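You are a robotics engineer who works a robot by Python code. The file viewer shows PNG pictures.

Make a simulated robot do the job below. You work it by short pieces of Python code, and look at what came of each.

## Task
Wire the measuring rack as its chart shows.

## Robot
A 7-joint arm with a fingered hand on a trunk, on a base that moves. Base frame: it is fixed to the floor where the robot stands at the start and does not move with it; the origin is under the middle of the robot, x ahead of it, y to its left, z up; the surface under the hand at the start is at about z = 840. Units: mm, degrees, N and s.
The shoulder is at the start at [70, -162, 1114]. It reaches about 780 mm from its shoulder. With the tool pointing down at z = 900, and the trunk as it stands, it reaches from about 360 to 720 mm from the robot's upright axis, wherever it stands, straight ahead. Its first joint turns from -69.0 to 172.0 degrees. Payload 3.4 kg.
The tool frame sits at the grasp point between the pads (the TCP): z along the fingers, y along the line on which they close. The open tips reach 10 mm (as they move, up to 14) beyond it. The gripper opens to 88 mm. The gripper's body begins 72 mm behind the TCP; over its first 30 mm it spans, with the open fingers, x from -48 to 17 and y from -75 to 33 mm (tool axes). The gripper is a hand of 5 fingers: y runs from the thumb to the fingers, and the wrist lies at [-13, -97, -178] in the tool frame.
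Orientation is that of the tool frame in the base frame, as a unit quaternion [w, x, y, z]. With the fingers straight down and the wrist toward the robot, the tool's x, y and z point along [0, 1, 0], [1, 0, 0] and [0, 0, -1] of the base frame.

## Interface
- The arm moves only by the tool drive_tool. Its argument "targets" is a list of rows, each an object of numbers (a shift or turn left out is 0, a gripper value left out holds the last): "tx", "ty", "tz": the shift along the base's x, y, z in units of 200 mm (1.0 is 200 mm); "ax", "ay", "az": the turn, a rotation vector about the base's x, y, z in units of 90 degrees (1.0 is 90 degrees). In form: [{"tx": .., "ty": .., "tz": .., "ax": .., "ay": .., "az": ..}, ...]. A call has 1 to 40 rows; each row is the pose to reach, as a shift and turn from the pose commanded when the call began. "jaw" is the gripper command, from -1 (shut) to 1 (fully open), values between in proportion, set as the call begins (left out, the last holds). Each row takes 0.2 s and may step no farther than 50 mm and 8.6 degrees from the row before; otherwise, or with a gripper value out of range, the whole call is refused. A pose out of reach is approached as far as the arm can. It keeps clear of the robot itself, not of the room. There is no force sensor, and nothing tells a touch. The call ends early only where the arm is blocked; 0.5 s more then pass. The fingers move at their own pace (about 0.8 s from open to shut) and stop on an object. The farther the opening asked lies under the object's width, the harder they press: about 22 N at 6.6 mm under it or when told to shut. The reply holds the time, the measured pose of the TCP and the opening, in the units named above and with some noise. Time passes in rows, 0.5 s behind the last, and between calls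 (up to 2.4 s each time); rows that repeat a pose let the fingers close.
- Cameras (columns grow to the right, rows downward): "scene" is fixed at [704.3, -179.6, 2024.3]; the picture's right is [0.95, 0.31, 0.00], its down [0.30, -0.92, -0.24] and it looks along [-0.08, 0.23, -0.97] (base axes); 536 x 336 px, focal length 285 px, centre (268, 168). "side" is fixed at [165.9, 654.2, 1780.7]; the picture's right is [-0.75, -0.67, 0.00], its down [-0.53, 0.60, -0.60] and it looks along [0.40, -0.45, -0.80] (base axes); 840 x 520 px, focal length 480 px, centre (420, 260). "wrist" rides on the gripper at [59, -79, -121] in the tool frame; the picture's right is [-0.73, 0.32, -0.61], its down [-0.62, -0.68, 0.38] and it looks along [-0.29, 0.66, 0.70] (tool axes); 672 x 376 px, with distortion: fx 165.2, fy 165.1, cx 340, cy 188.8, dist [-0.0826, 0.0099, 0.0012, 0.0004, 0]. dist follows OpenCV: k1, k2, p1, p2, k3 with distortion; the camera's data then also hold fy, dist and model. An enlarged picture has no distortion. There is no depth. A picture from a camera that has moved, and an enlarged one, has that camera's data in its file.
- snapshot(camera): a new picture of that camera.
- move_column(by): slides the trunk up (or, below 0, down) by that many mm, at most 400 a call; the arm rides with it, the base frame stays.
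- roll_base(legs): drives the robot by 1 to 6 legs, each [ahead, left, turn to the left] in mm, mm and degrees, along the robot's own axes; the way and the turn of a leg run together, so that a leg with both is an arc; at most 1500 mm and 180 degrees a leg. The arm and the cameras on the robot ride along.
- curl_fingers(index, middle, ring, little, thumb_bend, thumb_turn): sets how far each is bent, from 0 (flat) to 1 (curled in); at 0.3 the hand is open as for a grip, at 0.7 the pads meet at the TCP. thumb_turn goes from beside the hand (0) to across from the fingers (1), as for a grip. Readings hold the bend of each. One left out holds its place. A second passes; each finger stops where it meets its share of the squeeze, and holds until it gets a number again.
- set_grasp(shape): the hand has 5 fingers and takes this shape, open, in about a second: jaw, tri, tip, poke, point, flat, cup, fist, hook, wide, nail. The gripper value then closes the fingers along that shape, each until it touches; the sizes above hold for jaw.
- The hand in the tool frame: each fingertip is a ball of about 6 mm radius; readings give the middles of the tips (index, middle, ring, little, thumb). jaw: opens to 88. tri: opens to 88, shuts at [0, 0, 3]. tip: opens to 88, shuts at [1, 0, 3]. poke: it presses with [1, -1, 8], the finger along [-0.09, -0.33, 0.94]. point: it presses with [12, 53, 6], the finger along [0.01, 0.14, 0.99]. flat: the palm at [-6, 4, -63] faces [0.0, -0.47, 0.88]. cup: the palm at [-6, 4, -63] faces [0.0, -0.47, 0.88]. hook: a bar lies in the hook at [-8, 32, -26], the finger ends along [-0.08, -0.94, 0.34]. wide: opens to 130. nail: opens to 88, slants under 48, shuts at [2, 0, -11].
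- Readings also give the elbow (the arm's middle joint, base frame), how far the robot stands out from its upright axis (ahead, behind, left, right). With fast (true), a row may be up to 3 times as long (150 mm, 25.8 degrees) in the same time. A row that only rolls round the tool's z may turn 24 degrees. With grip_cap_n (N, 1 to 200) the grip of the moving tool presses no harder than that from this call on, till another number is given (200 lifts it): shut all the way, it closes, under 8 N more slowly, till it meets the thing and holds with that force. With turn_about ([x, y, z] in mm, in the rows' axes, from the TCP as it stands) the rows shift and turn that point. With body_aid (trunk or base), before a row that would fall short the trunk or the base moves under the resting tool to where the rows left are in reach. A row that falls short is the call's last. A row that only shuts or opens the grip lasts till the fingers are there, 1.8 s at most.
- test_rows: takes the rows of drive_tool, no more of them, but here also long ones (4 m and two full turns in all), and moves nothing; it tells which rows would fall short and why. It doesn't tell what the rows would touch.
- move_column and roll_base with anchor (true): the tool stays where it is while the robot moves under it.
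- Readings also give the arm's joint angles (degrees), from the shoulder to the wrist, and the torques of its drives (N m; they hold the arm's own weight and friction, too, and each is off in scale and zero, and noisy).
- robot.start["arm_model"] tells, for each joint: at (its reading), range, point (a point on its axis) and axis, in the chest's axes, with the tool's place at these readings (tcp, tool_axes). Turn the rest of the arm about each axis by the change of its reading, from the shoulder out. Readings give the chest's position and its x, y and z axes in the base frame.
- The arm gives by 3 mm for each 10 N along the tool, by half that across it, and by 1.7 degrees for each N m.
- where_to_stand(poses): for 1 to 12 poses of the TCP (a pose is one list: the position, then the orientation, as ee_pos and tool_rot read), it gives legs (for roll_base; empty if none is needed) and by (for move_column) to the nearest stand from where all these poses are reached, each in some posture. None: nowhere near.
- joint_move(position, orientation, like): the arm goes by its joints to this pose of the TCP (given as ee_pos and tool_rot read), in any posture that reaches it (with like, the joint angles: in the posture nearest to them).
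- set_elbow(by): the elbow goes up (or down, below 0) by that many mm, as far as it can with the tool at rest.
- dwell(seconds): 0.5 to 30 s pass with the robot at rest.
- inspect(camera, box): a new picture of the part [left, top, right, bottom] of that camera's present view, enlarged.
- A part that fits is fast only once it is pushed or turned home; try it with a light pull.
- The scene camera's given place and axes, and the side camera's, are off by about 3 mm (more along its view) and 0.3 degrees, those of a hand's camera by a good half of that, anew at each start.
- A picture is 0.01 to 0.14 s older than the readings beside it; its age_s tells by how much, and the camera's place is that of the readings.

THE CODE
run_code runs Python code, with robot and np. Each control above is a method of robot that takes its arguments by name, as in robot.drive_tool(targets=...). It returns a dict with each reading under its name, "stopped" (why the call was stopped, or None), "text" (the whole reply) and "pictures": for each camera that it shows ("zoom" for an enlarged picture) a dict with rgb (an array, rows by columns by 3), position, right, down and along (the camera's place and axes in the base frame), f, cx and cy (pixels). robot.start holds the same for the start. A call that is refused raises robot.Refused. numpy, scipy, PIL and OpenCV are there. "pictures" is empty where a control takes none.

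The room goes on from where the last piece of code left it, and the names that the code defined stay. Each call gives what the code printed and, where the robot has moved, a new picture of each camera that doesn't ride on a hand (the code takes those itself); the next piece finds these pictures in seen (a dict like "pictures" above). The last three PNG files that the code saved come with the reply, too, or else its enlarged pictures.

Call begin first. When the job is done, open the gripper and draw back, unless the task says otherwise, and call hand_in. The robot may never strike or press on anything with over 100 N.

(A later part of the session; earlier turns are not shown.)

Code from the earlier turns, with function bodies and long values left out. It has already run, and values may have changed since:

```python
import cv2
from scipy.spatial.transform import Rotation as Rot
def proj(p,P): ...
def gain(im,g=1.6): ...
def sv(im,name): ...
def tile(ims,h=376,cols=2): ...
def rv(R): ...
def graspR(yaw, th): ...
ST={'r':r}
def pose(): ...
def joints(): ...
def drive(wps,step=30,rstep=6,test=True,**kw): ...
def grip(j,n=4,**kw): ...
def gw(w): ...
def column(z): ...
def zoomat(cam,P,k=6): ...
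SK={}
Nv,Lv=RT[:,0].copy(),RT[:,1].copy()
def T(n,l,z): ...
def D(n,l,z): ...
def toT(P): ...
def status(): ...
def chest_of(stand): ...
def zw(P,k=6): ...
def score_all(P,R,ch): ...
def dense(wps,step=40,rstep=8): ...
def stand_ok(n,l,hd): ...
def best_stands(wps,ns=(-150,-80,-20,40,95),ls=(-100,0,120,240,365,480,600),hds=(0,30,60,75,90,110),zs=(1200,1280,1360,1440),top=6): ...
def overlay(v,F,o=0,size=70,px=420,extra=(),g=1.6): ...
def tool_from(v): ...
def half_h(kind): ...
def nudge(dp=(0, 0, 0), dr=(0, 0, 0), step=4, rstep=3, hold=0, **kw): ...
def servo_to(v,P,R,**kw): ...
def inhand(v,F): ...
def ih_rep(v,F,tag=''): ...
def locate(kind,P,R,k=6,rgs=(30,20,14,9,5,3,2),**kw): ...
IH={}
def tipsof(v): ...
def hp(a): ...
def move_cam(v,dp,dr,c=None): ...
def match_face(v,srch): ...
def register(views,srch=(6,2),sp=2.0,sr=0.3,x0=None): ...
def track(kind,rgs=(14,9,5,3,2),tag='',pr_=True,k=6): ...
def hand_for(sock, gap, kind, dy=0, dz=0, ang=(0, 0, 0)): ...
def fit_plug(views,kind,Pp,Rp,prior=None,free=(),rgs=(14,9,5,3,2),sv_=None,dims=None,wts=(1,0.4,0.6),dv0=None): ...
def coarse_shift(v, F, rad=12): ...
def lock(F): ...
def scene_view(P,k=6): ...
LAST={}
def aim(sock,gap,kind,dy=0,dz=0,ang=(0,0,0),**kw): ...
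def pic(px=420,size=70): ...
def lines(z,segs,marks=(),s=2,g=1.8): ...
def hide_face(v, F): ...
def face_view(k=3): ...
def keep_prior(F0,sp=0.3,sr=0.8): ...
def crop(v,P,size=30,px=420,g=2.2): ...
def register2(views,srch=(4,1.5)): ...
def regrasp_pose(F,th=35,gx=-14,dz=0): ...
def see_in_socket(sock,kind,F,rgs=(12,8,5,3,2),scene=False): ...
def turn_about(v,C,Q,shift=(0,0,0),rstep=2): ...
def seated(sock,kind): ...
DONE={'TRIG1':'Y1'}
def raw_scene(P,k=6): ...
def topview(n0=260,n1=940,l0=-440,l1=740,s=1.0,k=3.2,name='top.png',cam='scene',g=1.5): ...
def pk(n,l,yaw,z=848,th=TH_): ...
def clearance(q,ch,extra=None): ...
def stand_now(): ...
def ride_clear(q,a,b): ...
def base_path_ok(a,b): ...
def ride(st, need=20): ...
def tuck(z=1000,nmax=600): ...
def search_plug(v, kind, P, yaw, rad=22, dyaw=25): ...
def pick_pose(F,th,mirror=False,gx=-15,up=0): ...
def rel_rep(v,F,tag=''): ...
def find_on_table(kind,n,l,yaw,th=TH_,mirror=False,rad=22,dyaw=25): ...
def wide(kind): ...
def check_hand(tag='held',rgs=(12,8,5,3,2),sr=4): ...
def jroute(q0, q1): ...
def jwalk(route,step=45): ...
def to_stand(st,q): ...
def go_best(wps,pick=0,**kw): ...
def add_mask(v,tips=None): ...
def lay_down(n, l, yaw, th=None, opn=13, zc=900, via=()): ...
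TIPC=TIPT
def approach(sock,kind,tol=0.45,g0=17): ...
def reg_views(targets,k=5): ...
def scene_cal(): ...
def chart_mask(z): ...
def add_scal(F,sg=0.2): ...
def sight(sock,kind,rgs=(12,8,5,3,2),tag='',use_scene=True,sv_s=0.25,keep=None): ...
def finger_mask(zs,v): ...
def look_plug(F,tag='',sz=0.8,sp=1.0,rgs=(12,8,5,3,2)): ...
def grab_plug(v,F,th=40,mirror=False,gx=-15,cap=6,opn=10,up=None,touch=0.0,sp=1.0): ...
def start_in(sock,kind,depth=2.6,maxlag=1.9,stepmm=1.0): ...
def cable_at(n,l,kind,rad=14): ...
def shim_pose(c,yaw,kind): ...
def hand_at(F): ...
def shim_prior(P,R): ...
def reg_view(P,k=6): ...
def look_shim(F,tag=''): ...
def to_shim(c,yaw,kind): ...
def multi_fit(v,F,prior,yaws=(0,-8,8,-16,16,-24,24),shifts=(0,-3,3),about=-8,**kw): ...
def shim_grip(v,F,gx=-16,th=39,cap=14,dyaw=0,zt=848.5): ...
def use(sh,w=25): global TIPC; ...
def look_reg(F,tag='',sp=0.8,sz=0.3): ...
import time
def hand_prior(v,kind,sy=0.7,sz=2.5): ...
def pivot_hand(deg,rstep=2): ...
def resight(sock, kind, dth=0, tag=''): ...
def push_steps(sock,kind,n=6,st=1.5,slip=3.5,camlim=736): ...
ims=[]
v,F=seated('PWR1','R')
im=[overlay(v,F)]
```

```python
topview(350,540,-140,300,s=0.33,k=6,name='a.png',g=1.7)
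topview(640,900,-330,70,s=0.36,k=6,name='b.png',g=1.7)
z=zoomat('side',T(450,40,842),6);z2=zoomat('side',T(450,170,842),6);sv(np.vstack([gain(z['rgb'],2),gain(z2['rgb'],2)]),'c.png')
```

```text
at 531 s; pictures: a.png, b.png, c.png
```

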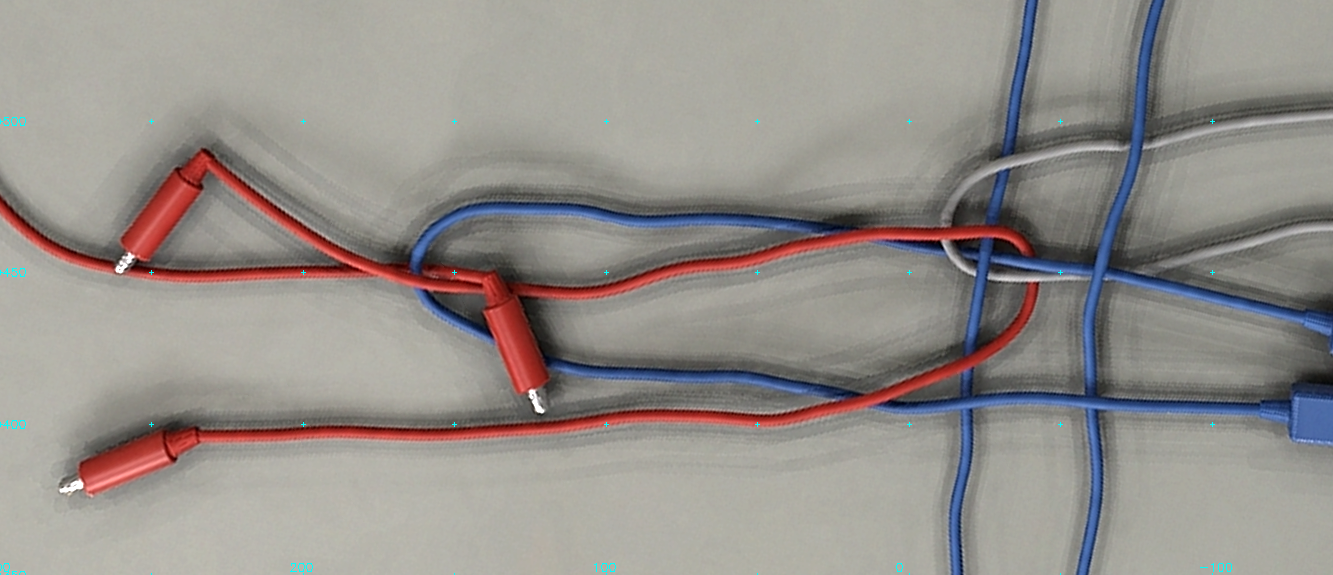

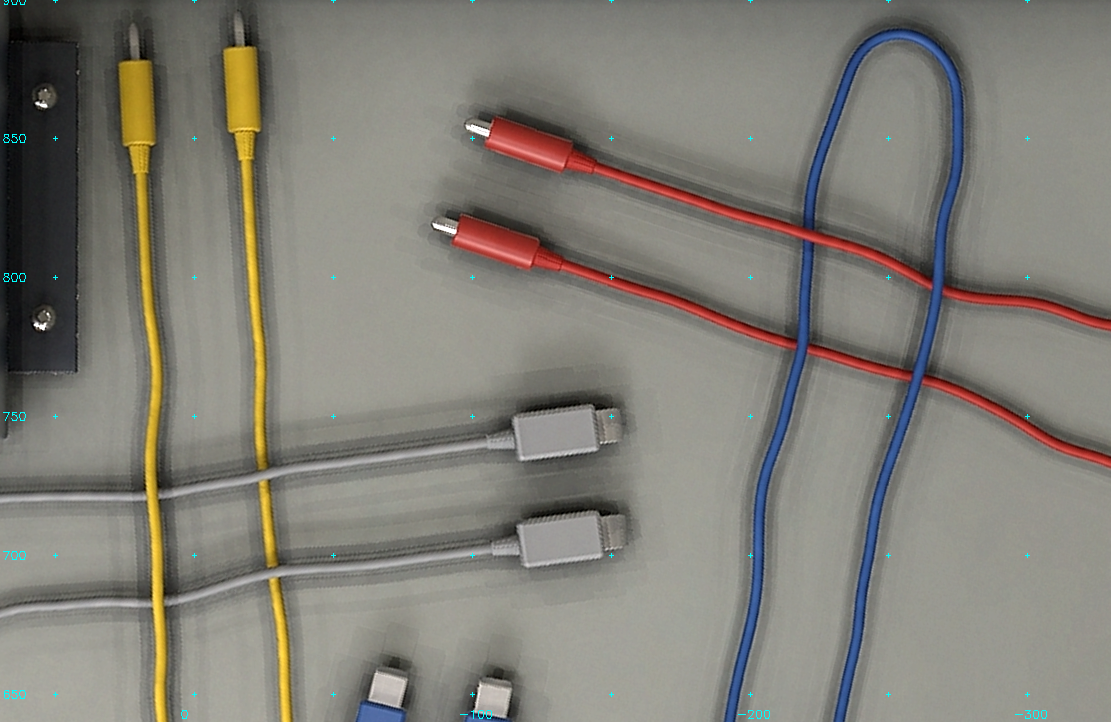

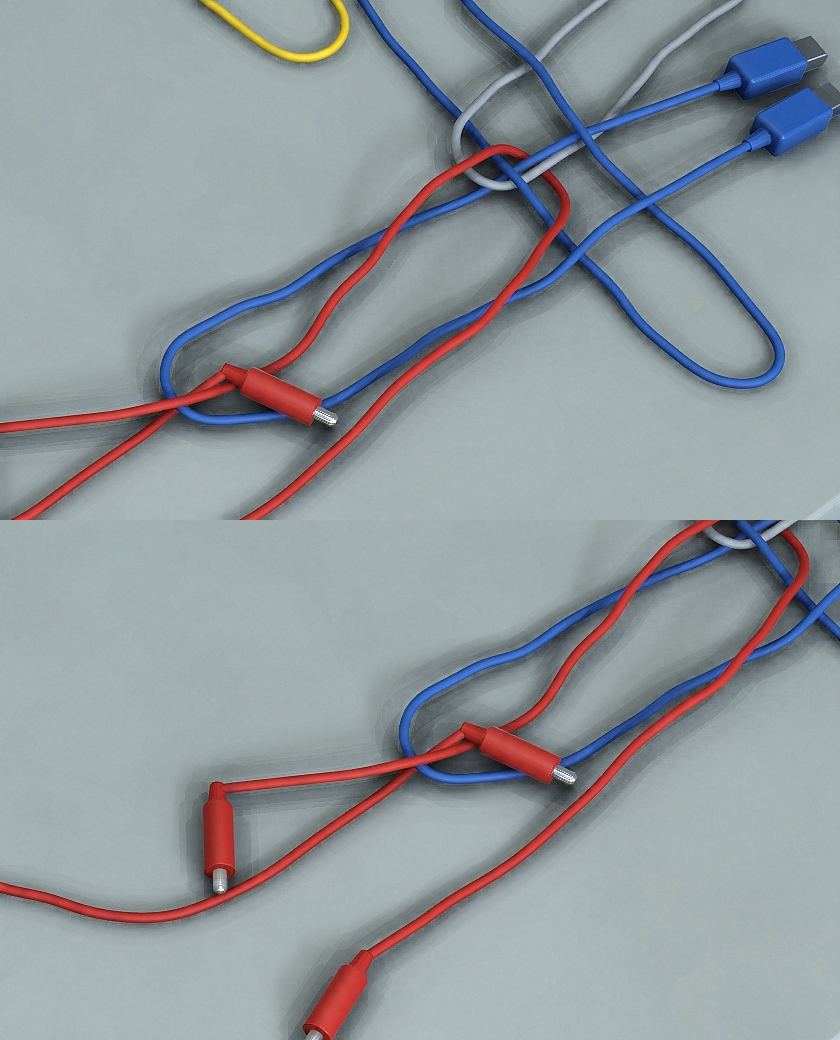

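```python
print([j['range'] for j in robot.start['arm_model']['joints']] if 'joints' in robot.start['arm_model'] else robot.start['arm_model'])
t0=time.time()
for nm,(n,l,y) in dict(B3r=(580,-220,172),B1l=(403,-152,-95),G2=(708,-130,-82),R3=(820,-104,75)).items():
    print(nm);best_stands([pk(n,l,y,850,35),pk(n,l,y,920,35)],top=3,ls=(-100,0,120,240,365))
print(time.time()-t0)
```

```text
{'at': [147.0, 19.19, -106.22, 90.98, 108.94, -80.78, 67.55], 'range': [[-66.0, 170.0], [-23.0, 147.0], [-147.0, 147.0], [2.0, 144.0], [-164.0, 164.0], [-81.0, 81.0], [-172.0, 172.0]], 'point': [[69.4, -94.0, 0.1], [69.4, -160.5, 0.2], [117.0, -190.9, 73.7], [239.7, -235.9, 248.3], [287.8, -168.6, 279.2], [358.3, -6.6, 296.6], [391.4, -6.7, 252.7]], 'axis': [[0.0, -1.0, 0.001], [0.8389, -0.0006, -0.5442], [0.514, -0.3278, 0.7927], [-0.7556, 0.2644, 0.5993], [0.3972, 0.9124, 0.0982], [0.7379, -0.3812, 0.557], [0.6022, -0.0007, -0.7983]], 'slides': [False, False, False, False, False, False, False], 'tcp': [455.3, 5.8, 118.8], 'tool_axes': [[-0.0001, 1.0, -0.001], [1.0, 0.0001, 0.0005], [0.0005, -0.001, -1.0]]}
B3r
B1l
40.9 (95, 0, 90, 1360) [-18, 71, -90, 83, -22, 30, 34] [-7, 83, -106, 100, -13, 24, 25]
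40.9 (95, 120, 75, 1360) [-18, 71, -90, 77, -36, 32, 34] [-8, 83, -107, 94, -31, 25, 29]
40.7 (40, 0, 90, 1360) [-13, 71, -97, 71, -12, 41, 24] [-19, 84, -93, 89, -13, 36, 23]
G2
R3
41.0 (95, 0, 60, 1200) [18, 95, -90, 67, 97, 22, 81] [11, 106, -81, 77, 95, 19, 85]
40.7 (40, -100, 60, 1200) [-10, 62, 15, 55, -114, 28, -132] [-23, 67, 29, 67, -118, 37, -123]
39.7 (95, 0, 30, 1200) [35, 61, -47, 64, -115, 24, -122] [29, 61, -25, 74, -122, 41, -123]
1.0725040435791016
at 531 s; pictures: none, as the robot has not moved
```

```python
def plan2(items,q0=None,maxjump=28):
    # items: (P,R,chest); best worst-case margin
    prev=None;back=[];QS=[]
    for P,R,ch in items:
        o=score_all(P,R,ch)
        if o is None: return -99,None
        q,m,E=o;q=q.reshape(-1,7);m=m.ravel();ok=m>0
        if not ok.any(): return -50,None
        q=q[ok];m=m[ok]
        if prev is None:
            val=np.minimum(m,40)+0.02*m;b=None
            if q0 is not None: val=np.where(np.abs(q-q0).max(1)<maxjump,val,-99)
        else:
            dq=np.abs(q[:,None]-pq[None]).max(-1)
            c=np.where(dq<maxjump,np.minimum(prev[None],m[:,None]+0.02*m[:,None])-0.004*dq,-99);b=c.argmax(1);val=c.max(1)
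        if val.max()<0: return -10,None
        prev=val;pq=q;back.append(b);QS.append(q)
    i=prev.argmax();v=prev[i];out=[]
    for q,b in zip(QS[::-1],back[::-1]):
        out.append(q[i]); i=b[i] if b is not None else i
    return float(v),np.array(out[::-1])
NS=(-150,-80,-20,40,95);LS=(-100,-50,0,60,120,180,240,300,365,420,480,540,600,660,718);HDS=(0,20,40,60,75,90,110);ZS=(1200,1260,1320,1380,1440)
def stand_scores(wps,ns=NS,ls=LS,hds=HDS,zs=ZS,need=8):
    out={}
    for hd in hds:
        for n in ns:
            for l in ls:
                if not stand_ok(n,l,hd): continue
                for z in zs:
                    ch=chest_of((n,l,hd,z));ub=99
                    for P,R in wps:
                        o=score_all(P,R,ch);ub=min(ub,-99 if o is None else o[1].max())
                        if ub<need: break
                    if ub>=need: out[(n,l,hd,z)]=ub
    return out
def Rmid(Ra,Rb,t): return Rot.from_rotvec(np.radians(rv(Rb@Ra.T))*t).as_matrix()@Ra
def trip_items(A,B,s1,s2,f):
    # A: poses at the first stand (last one lifted), B: poses at the second (first one lifted); the ride comes at share f of the arm's own way
    d=D(s2[0]-s1[0],s2[1]-s1[1],0);C=A[-1][0]+(B[0][0]-d-A[-1][0])*f;RC=Rmid(A[-1][1],B[0][1],f);c1,c2=chest_of(s1),chest_of(s2)
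    for X in (toT(C),toT(C+d)):
        if not(340<X[0]<max(670,toT(A[-1][0])[0]+1 if X[1]<0 else 0) and -330<X[1]<680): return None
    return [(P,R,c1) for P,R in dense(A+[(C,RC)])]+[(P,R,c2) for P,R in dense([(C+d,RC)]+B)],(C,RC)
def plan_trip(A,B,s1=None,q0=None,top=3,nmax=160,**kw):
    S1=stand_scores(A,**kw) if s1 is None else {tuple(s1):40}
    if s1 is None: S2=stand_scores(B,**kw)
    else: S2=stand_scores(B,hds=(s1[2],),zs=(s1[3],));S2[tuple(s1)]=40
    a=np.array(stand_now());pr=[]
    for x,u in S1.items():
        for y,w in S2.items():
            if x[2:]==y[2:]: pr.append((min(u,w,30)-0.006*np.hypot(x[0]-y[0],x[1]-y[1])+3*(x==y)-0.002*np.abs(np.array(x)-a).sum()+np.random.rand()*3,x,y))
    pr.sort(key=lambda r:-r[0]);out=[];k=0
    for _,x,y in pr:
        if x!=y and not base_path_ok(x,y): continue
        for f in ((0.5,) if x==y else (0.5,0.0,1.0)):
            o=trip_items(A,B,x,y,f)
            if o: break
        if not o: continue
        v,qs=plan2(o[0],q0);k+=1
        if v>0: out.append((min(v,28)-0.004*np.hypot(x[0]-y[0],x[1]-y[1])+2*(x==y)-(0 if q0 is not None else 0.012*np.abs(qs[0]-joints()).max()),v,x,y,o[1],qs))
        if k>=nmax: break
    out.sort(key=lambda r:-r[0])
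    for _,v,x,y,C,qs in out[:top]: print(round(v,1),np.round(x).astype(int),np.round(y).astype(int),'via',toT(C[0]).round(),qs[0].round().astype(int).tolist(),qs[-1].round().astype(int).tolist())
    if not out: print('no trip',len(S1),len(S2))
    return out
t0=time.time()
o=plan_trip([pk(580,-220,-8,925,35),pk(580,-220,-8,850,35),pk(580,-220,-8,920,35)],[pk(650,330,-80,920,35),pk(650,330,-80,850,35)])
o2=plan_trip([pk(580,-220,-8,925,35),pk(580,-220,-8,850,35),pk(580,-220,-8,920,35)],[pk(620,260,110,920,35),pk(620,260,110,850,35)])
o3=plan_trip([pk(620,260,100,850,35),pk(620,260,100,920,35)],[pk(650,604,0,915,35),pk(735,604,0,899,35)])
o3=plan_trip([pk(620,260,-70,850,35),pk(620,260,-70,920,35)],[pk(650,604,0,915,35),pk(735,604,0,899,35)])
print(time.time()-t0)
```

```text
8.7 [  95  300   75 1200] [  95  365   75 1200] via [615.  22. 920.] [116, 109, 82, 69, -39, -42, -22] [82, 42, 137, 66, 26, 72, -2]
8.7 [  40  300   75 1200] [  95  365   75 1200] via [588.  22. 920.] [112, 109, 89, 57, -51, -32, -11] [82, 42, 137, 66, 26, 72, -2]
8.7 [  40  240   75 1200] [  95  365   75 1200] via [588.  -8. 920.] [112, 97, 94, 78, -39, -35, -27] [82, 42, 137, 66, 26, 72, -2]
32.9 [  40  180   40 1380] [  40  180   40 1380] via [600.  20. 920.] [32, 14, 111, 80, -24, -33, 35] [12, 31, -9, 51, 88, -30, -20]
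28.7 [  40  300   20 1320] [  40  300   20 1320] via [600.  20. 920.] [32, 17, 82, 71, -28, -43, 47] [21, 33, -20, 57, 84, -42, -17]
30.2 [  40  300   40 1320] [  40  300   40 1320] via [600.  20. 920.] [-2, 29, 86, 67, -10, -49, 69] [-6, 41, 9, 67, 91, -41, -18]
25.0 [ -80 -100   90 1200] [  40  420   90 1200] via [530.  84. 915.] [62, 41, 120, 53, -25, -54, -37] [60, 26, 98, 70, -103, -54, 107]
24.8 [ -20   60   90 1200] [  40  540   90 1200] via [605. 192. 918.] [136, 76, 121, 86, -55, -49, -105] [63, 34, 111, 84, -92, -38, 82]
24.7 [ -80  -50   75 1200] [ -20  480   75 1200] via [590.  74. 915.] [71, 26, 119, 60, -28, -55, -45] [63, 24, 91, 54, -107, -55, 113]
28.4 [  95  365   90 1200] [  95  365   90 1200] via [635. 432. 918.] [140, 79, 113, 82, -29, 50, 17] [76, 18, 110, 77, 51, 44, -59]
28.4 [  95  365   90 1200] [  40  365   90 1200] via [663. 432. 918.] [140, 79, 113, 82, -29, 50, 17] [72, 28, 107, 59, 50, 51, -55]
28.0 [  95  365   90 1200] [  95  300   90 1200] via [635. 465. 918.] [140, 79, 113, 82, -29, 50, 17] [80, 20, 115, 61, 32, 52, -41]
31.495455026626587
at 531 s; pictures: none, as the robot has not moved
```

```python
def pkt(n,l,yaw,z,th):
    R=graspR(yaw,th);return (T(n,l,z)-R@TIPC,R)
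o=plan_trip([pkt(600,8,10,925,20),pkt(600,8,10,848,20),pkt(600,8,10,875,20)],[pkt(520,350,20,875,20),pkt(520,350,20,848,20)],nmax=60)
topview(680,770,-170,-90,s=0.1,k=6,name='a.png',g=1.7)
topview(540,620,-245,-165,s=0.1,k=6,name='b.png',g=1.7)
a=cv2.imread('a.png')[...,::-1];b=cv2.imread('b.png')[...,::-1]
za=zoomat('side',T(725,-135,845),12);zb=zoomat('side',T(415,-160,845),12)
sv(tile([a[:800],b],600),'a.png');sv(tile([gain(za['rgb'],2),gain(zb['rgb'],2)],400),'b.png')
```

```text
34.2 [-150  120   75 1200] [-150  120   75 1200] via [562. 179. 864.] [64, 47, 108, 66, 93, 45, -129] [74, 12, 113, 61, 52, 42, -78]
29.7 [-150  180   75 1200] [-150  180   75 1200] via [562. 179. 864.] [52, 53, 111, 62, 104, 49, -134] [62, 9, 97, 73, 87, 49, -101]
27.8 [ -80    0   90 1200] [ -80    0   90 1200] via [562. 179. 864.] [64, 43, 111, 88, 98, 46, -133] [72, 16, 110, 59, 54, 52, -69]
at 531 s; pictures: a.png, b.png
```

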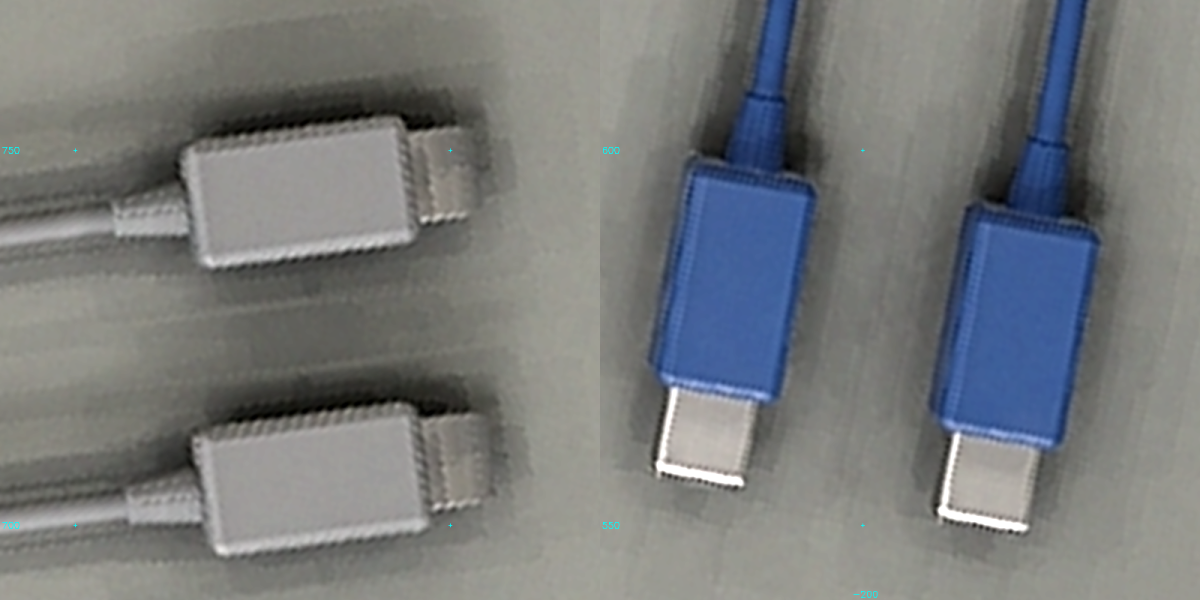

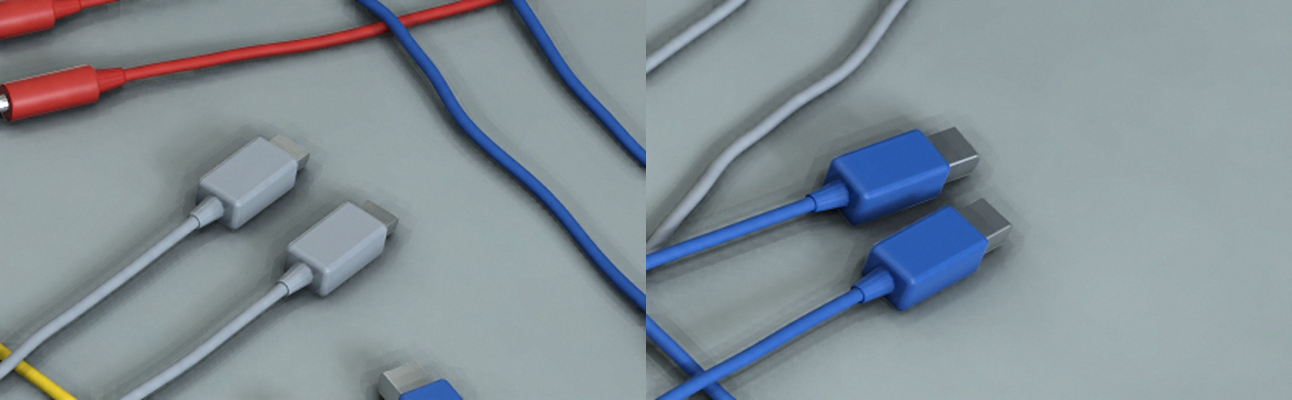

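```python
_,v_,s1,s2,C,qs=o[0]
tuck(1000,600);to_stand(s1,qs[0]);status()
use('nail',20)
drive([pkt(600,8,10,880,20)],step=25);status()
v=zw(T(600,8,842),3);p,R=tool_from(v)
im=gain(v['rgb'],1.8).copy()
for X in [T(600,8,841.7),T(620,8,841.7),T(580,8,841.7)]+tipsof(v):
    u=proj(v,X);cv2.drawMarker(im,(int(u[0]),int(u[1])),(255,0,255),cv2.MARKER_CROSS,9,1)
sv(im,'a.png')
```

```text
t 544.5 tcp [604.    1.7 909.7] grip 24.3 q [65, 48, 109, 66, 92, 43, -130] base [-150.  117.   75.] chest 1201 elbow [ 307.  239. 1115.]
t 546.5 tcp [601.1   6.  869.2] grip 19.1 q [59, 47, 115, 62, 92, 40, -124] base [-150.  117.   75.] chest 1201 elbow [ 298.  230. 1092.]
at 546 s; pictures: scene, side, a.png
```

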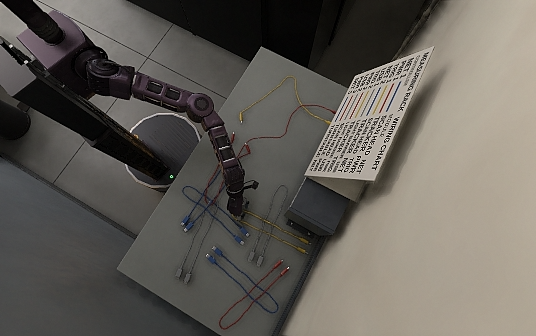

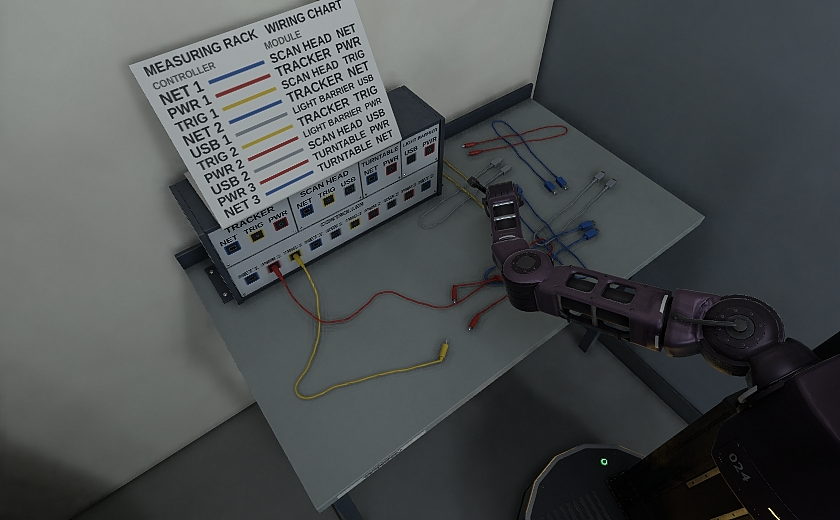

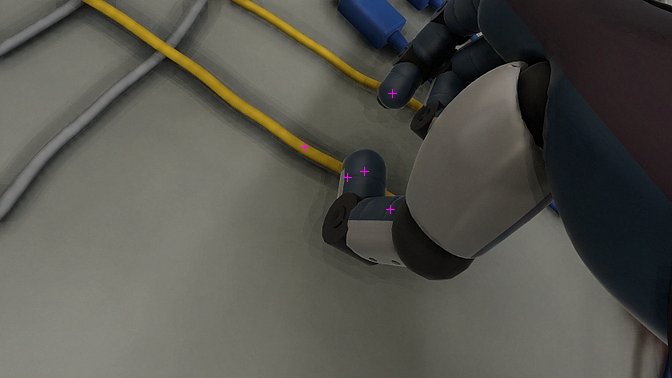

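```python
def cord_pic(name='a.png'):
    p,R=pose();v=zw(p+R@TIPC,3);sv(gain(v['rgb'],1.8),name);return v
drive([pkt(600,5,10,852,20)],step=8);drive([pkt(600,5,10,847.0,20)],step=2)
grip(-1,n=7,grip_cap_n=5);status()
nudge([0,0,25],step=6);status();print(ST['r']['fingertips'])
cord_pic();
```

```text
t 551.4 tcp [602.9   6.3 836.4] grip 0.0 q [52, 47, 119, 56, 90, 38, -117] base [-150.  117.   75.] chest 1201 elbow [ 294.  219. 1068.]
t 552.9 tcp [602.9   6.  860.1] grip 0.0 q [57, 47, 116, 60, 91, 39, -122] base [-150.  117.   75.] chest 1201 elbow [ 294.  227. 1086.]
[[4.1, 1.6, -10.7], [-6.3, -2.7, -44.5], [-20.5, -5.1, -49.8], [-31.4, -5.9, -56.6], [3.0, -8.2, -11.1]]
at 553 s; pictures: scene, side, a.png
```

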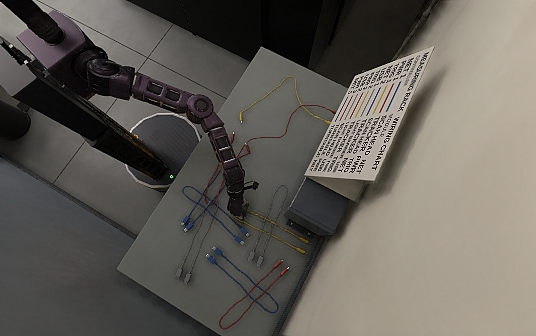

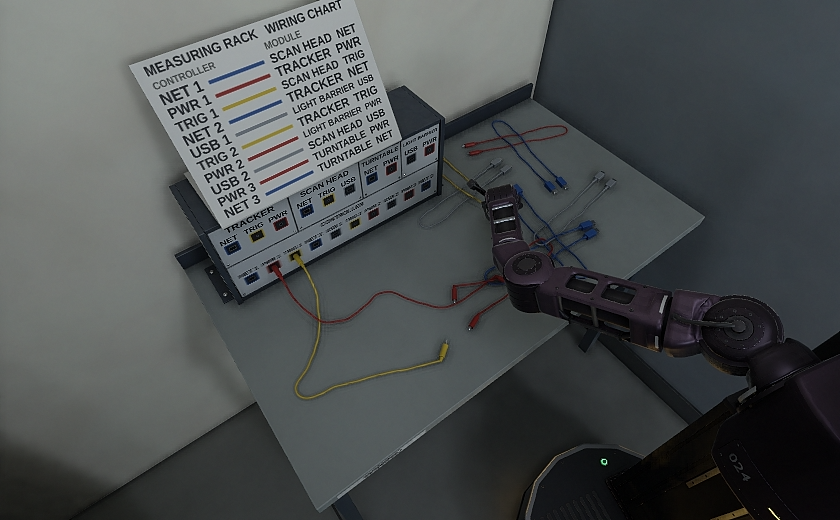

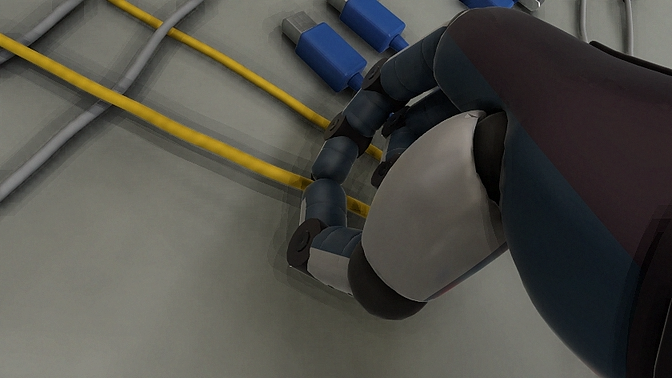

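```python
drive([pkt(545,70,12,872,20),pkt(525,190,15,875,20)],step=10);status()
topview(400,900,-260,420,s=0.7,k=4.5,name='a.png')
```

```text
t 561.0 tcp [526.8 188.3 863.8] grip 0.0 q [71, 16, 108, 85, 88, 39, -118] base [-150.  117.   75.] chest 1202 elbow [ 200.  373. 1097.]
at 561 s; pictures: scene, side, a.png
```

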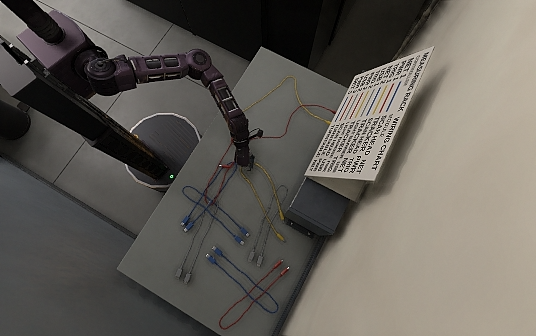

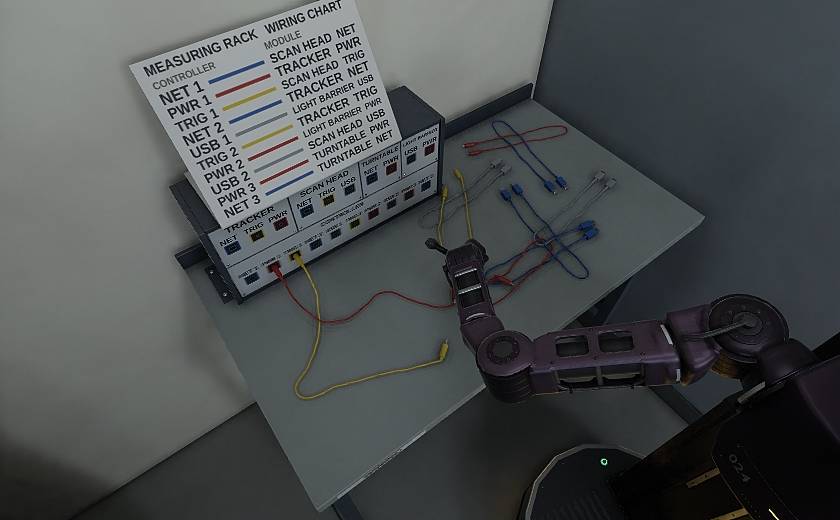

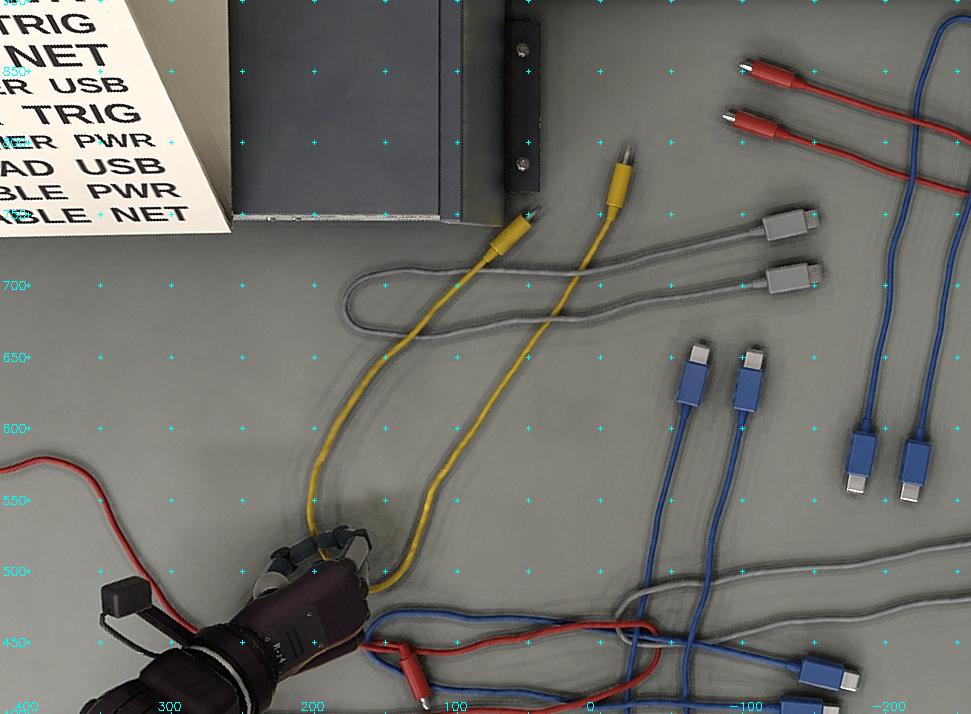

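```python
drive([pkt(505,270,20,888,20),pkt(455,370,30,888,20)],step=10);status()
topview(400,900,-260,480,s=0.7,k=4.5,name='a.png')
```

```text
t 565.6 tcp [458.1 372.  877.8] grip 0.0 q [79, -6, 108, 88, 72, 35, -106] base [-150.  117.   75.] chest 1202 elbow [  97.  433. 1130.]
at 566 s; pictures: scene, side, a.png
```

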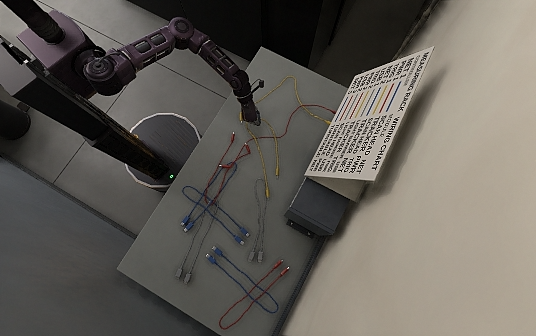

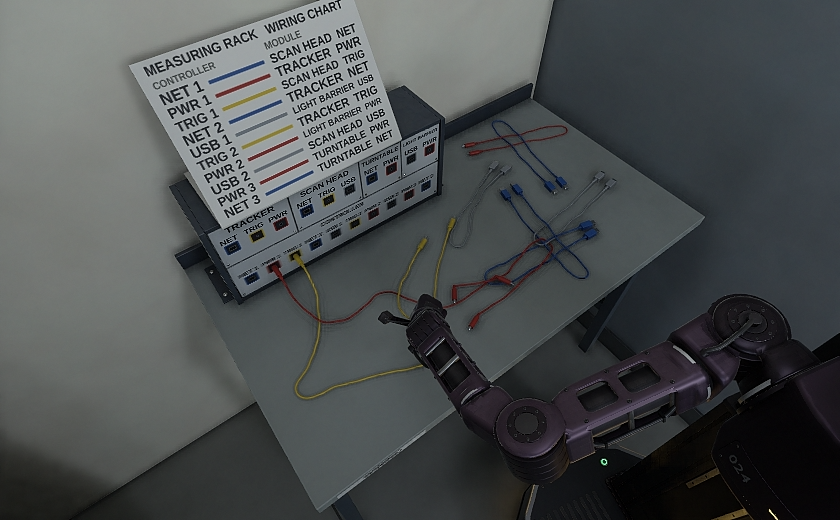

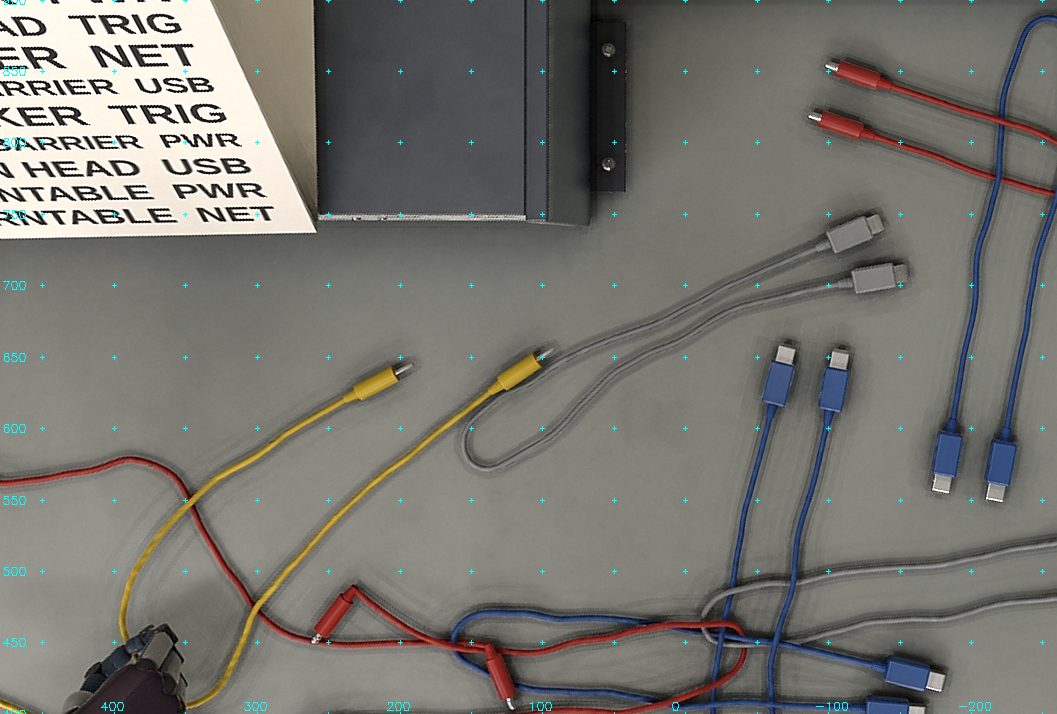

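```python
drive([pkt(490,450,30,880,20),pkt(495,455,30,856,20),pkt(495,455,30,850,20)],step=10)
grip(gw(20),n=4,grip_cap_n=200);nudge([0,0,70],step=14);status()
topview(300,800,-200,600,s=0.8,k=4,name='a.png')
```

```text
t 571.7 tcp [496.3 455.3 910.3] grip 19.6 q [80, 3, 102, 59, 55, 51, -84] base [-150.  117.   75.] chest 1202 elbow [ 144.  423. 1142.]
at 574 s; pictures: scene, side, a.png
```

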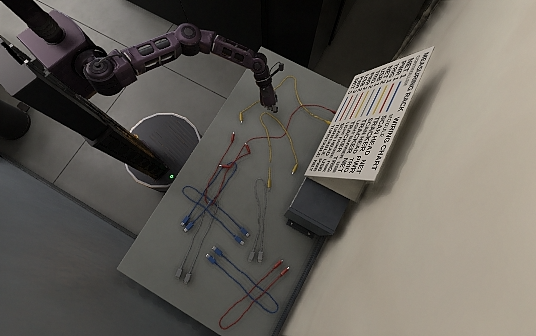

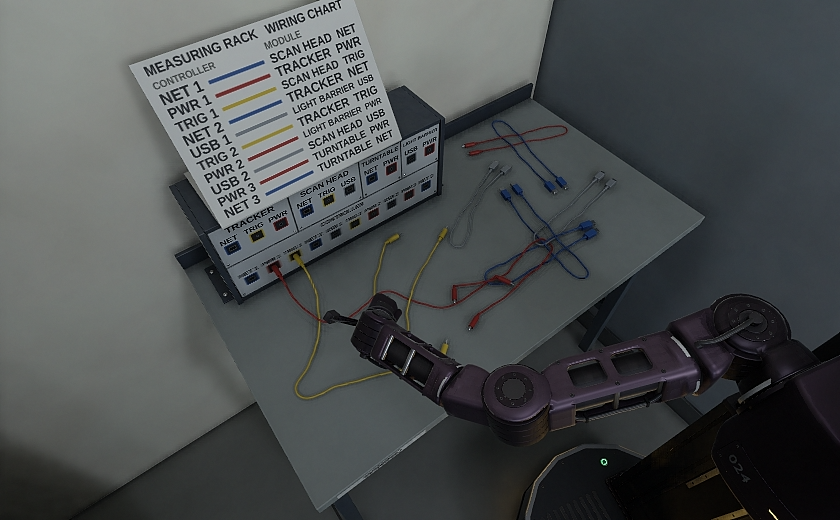

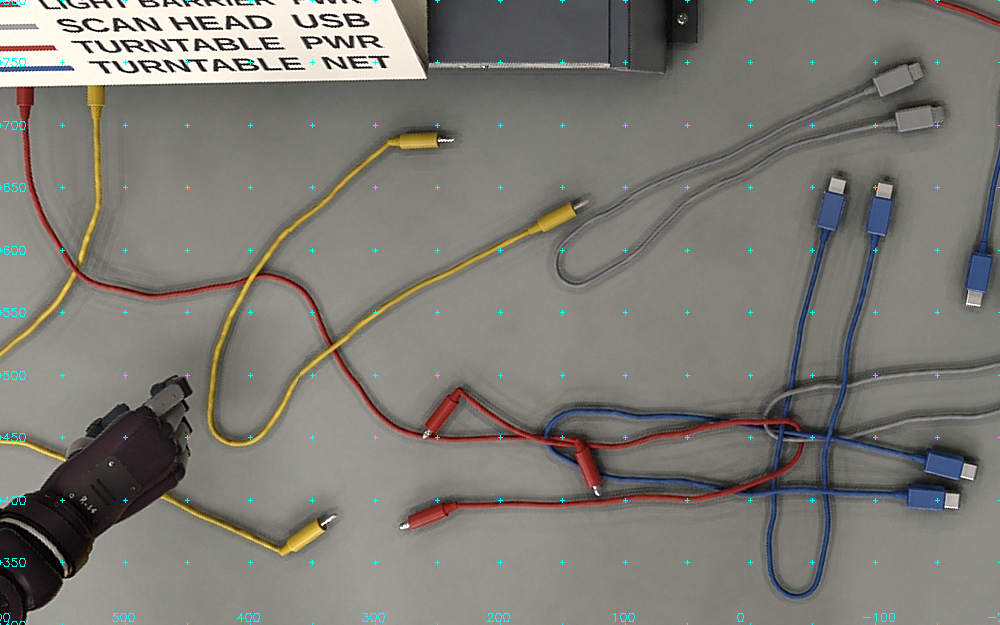

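```python
def sock_poses(sock,th,kind='Y',back=95):
    n,l,z=SK[sock];return [pkt(748-back,l,0,z+6,th),pkt(748-45,l,0,z,th),pkt(748-18,l,0,z,th+6)]
def pick_poses(n,l,yaw,th,z=905): return [pkt(n,l,yaw,925,th),pkt(n,l,yaw,847,th),pkt(n,l,yaw,z,th)]
def start_trip(o,k=0):
    _,v_,s1,s2,C,qs=o[k];TRIP.update(s1=s1,s2=s2,C=C,qs=qs);tuck(960,640)
    to_stand(s1,qs[0]);status()
TRIP={}
o=plan_trip(pick_poses(628,150,-62,28),sock_poses('TRIG2',25),nmax=80)
start_trip(o)
use('nail',22)
v,F=find_on_table('Y',628,150,-62,th=28)
sv(overlay(v,F,extra=tipsof(v)),'a.png')
```

```text
28.3 [  95  365   75 1200] [  95  365   75 1200] via [643. 240. 895.] [-14, 114, -85, 92, -48, 48, 9] [-31, 115, -46, 103, -113, 51, 29]
28.8 [  95  240   90 1200] [  95  240   90 1200] via [643. 240. 895.] [-23, 113, -86, 92, -28, 47, 3] [-28, 112, -51, 95, -97, 52, 23]
30.7 [  95  300   90 1200] [  95  300   90 1200] via [643. 240. 895.] [-21, 109, -98, 90, -19, 42, -10] [-14, 111, -70, 99, -105, 47, 27]
Traceback (most recent call last):
  File "code121", line 9, in <module>
    start_trip(o)
    ~~~~~~~~~~^^^
  File "code121", line 6, in start_trip
    to_stand(s1,qs[0]);status()
    ~~~~~~~~^^^^^^^^^^
  File "code75", line 37, in to_stand
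    ride(m);jwalk(r);ride(st);return
                     ~~~~^^^^
  File "code73", line 24, in ride
    else: raise RuntimeError('no clear ride')
          ^^^^^^^^^^^^^^^^^^^^^^^^^^^^^^^^^^^
RuntimeError: no clear ride
at 599 s; pictures: scene, side
```

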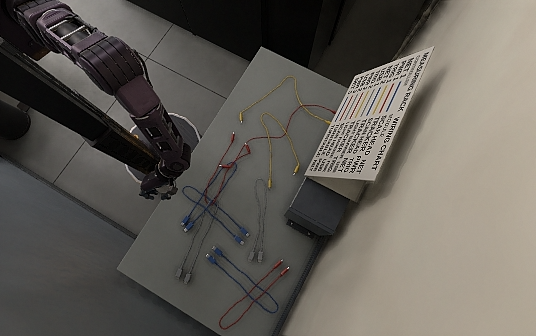

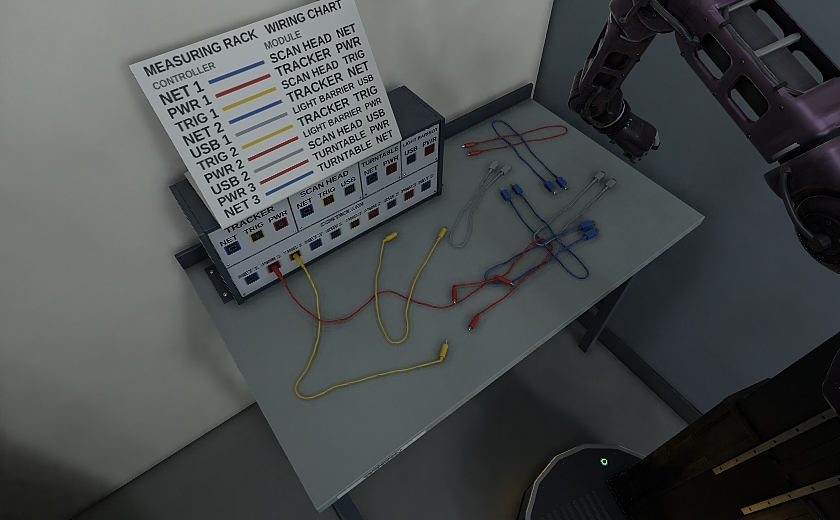

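```python
status();q=joints();a=stand_now();s1=TRIP['s1'];print(a,TRIP['qs'][0].round())
for z in (1445,1350,1300,1250,1200): print(z,round(clearance(q,chest_of((*s1[:3],z)))),round(clearance(TRIP['qs'][0],chest_of((*s1[:3],z)))))
print(base_path_ok(a,s1),[stand_ok(*(np.array(a[:3])+(np.array(s1[:3])-np.array(a[:3]))*t)) for t in np.linspace(.15,1,8)])
```

```text
t 599.0 tcp [ 385.9 -104.9 1159. ] grip 19.7 q [-15, 114, -85, 92, -47, 47, 8] base [-150.  117.   75.] chest 1442 elbow [ 314.   94. 1539.]
(np.float64(-149.55820859428266), np.float64(116.61335119995405), np.float64(75.01270308993212), 1441.7) [-14. 114. -85.  92. -48.  48.   9.]
1445 109 106
1350 78 74
1300 49 46
1250 23 19
1200 8 19
True [np.True_, np.True_, np.True_, np.True_, np.True_, np.True_, np.True_, np.True_]
at 599 s; pictures: none, as the robot has not moved
```

```python
def to_stand(st,q):
    q=np.array(q,float);a=stand_now();q0=joints()
    if np.abs(q-q0).max()<12: RS=[(0,None,[q0])]
    else: RS=jroute(q0,q)[:3]
    for back in (None,-60,-140,-220,-300):
        for lm in ([a[1]] if back is None else [a[1],(a[1]+st[1])/2,st[1],300]):
            zh=max(st[3]+70,a[3],1300)
            for z in (min(zh,1445),1445):
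                m=(a[0] if back is None else min(back,a[0]),lm,a[2],z);ch=chest_of(m)
                if ride_clear(q0,(*a[:3],z),m)<20: continue
                if not(ride_clear(q,m,(st[0],st[1],m[2],z))>20 and ride_clear(q,(st[0],st[1],m[2],z),(*st[:3],z))>20 or ride_clear(q,m,(*m[:2],st[2],z))>20 and ride_clear(q,(*m[:2],st[2],z),(*st[:3],z))>20): continue
                for _,r,Q in RS:
                    if min(clearance(x,ch) for x in Q)>60:
                        if z>a[3]+8: column(z)
                        ride(m)
                        if r is not None: jwalk(r)
                        ride((*st[:3],z));drop(st[3]);return
    raise RuntimeError('no way to that stand')
def drop(z):
    a=stand_now();q=joints()
    if clearance(q,chest_of((*a[:3],z)))<0: raise RuntimeError('no room to sink')
    if abs(a[3]-z)>8: column(z)
ride((*s1[:3],1442));drop(s1[3]);status()
use('nail',22)
v,F=find_on_table('Y',628,150,-62,th=28)
sv(overlay(v,F,extra=tipsof(v)),'a.png')
```

```text
t 605.5 tcp [630.  147.1 917.4] grip 19.7 q [-15, 114, -85, 92, -48, 47, 8] base [ 93. 368.  75.] chest 1201 elbow [ 558.  343. 1299.]
found 0.8 [637.79 141.8  845.73] [-62.7  -1.   -0.3] [(138, 159, 0.11)]
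at 608 s; pictures: scene, side, a.png
```

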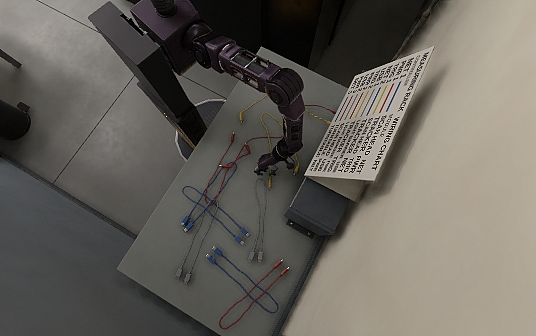

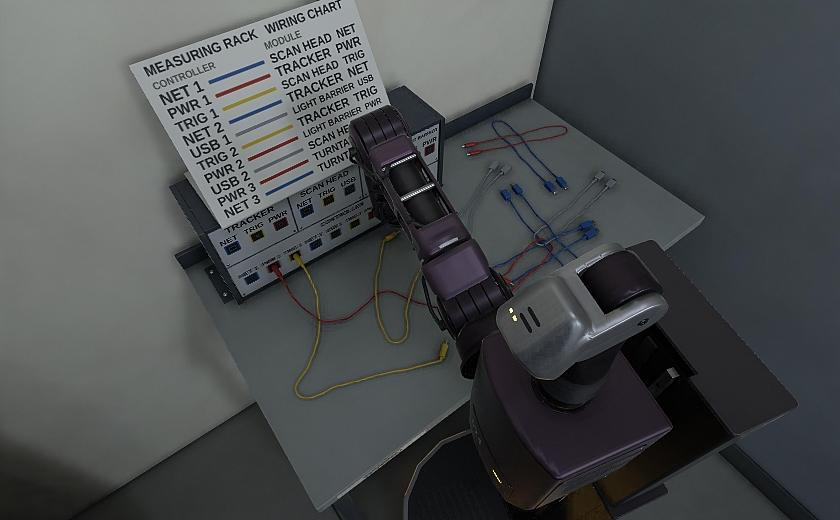

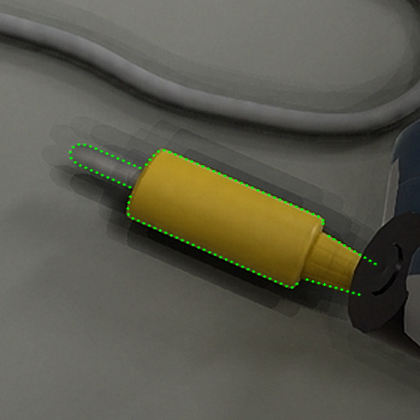

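```python
def firm(caps=(10,15)):
    for cap in caps:
        grip(-1,n=4,grip_cap_n=cap);IH['a2'],IH['B2']=IH['a'],IH['B'];v,F=check_hand(f'cap{cap}',sr=6)
        if F['info'][0][0]<25: sv(overlay(v,F),'a.png');raise RuntimeError('lost')
    IH['a2'],IH['B2']=IH['a'],IH['B'];return overlay(v,F,extra=tipsof(v))
im=grab_plug(v,F,th=28,gx=-21,cap=5,opn=8,up=1.2,sp=1.5)
im.append(firm());sv(tile(im,420,3),'a.png');status()
```

```text
over axis from tips [20.2 -0.5 -5.3] plug [639.1 141.7 845.2] [-62.    0.8  -0.3] dyaw 0.8 w 21.0 [(106, 151, 0.13)]
at axis from tips [21.2  0.6 -2.1] plug [638.7 141.4 846.4] [-62.    0.5  -0.3] dyaw -0.4 w 21.0 [(115, 151, 0.14)]
shut axis from tips [21.2  1.2 -2. ] plug [640.3 142.4 846.7] [-59.    1.7  -0.2] dyaw 2.5 w 7.0 [(88, 151, 0.16)]
held axis from tips [21.2  1.1 -2.1] plug [639.6 144.3 855.9] [-58.6   2.5   0. ] dyaw 3.1 w 6.6 [(88, 152, 0.16)]
cap10 axis from tips [21.8  0.7 -2.3] plug [641.9 145.  856.6] [-51.4   4.8  -0.3] dyaw 10.2 w 5.2 [(87, 151, 0.15)]
cap15 axis from tips [21.5  0.8 -2.3] plug [640.5 144.3 857.2] [-56.1   6.8   0.3] dyaw 5.6 w 4.6 [(89, 150, 0.13)]
t 617.0 tcp [627.5 157.6 844.5] grip 4.6 q [-20, 103, -76, 86, -54, 47, 17] base [ 93. 368.  75.] chest 1201 elbow [ 570.  332. 1242.]
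at 617 s; pictures: scene, side, a.png
```

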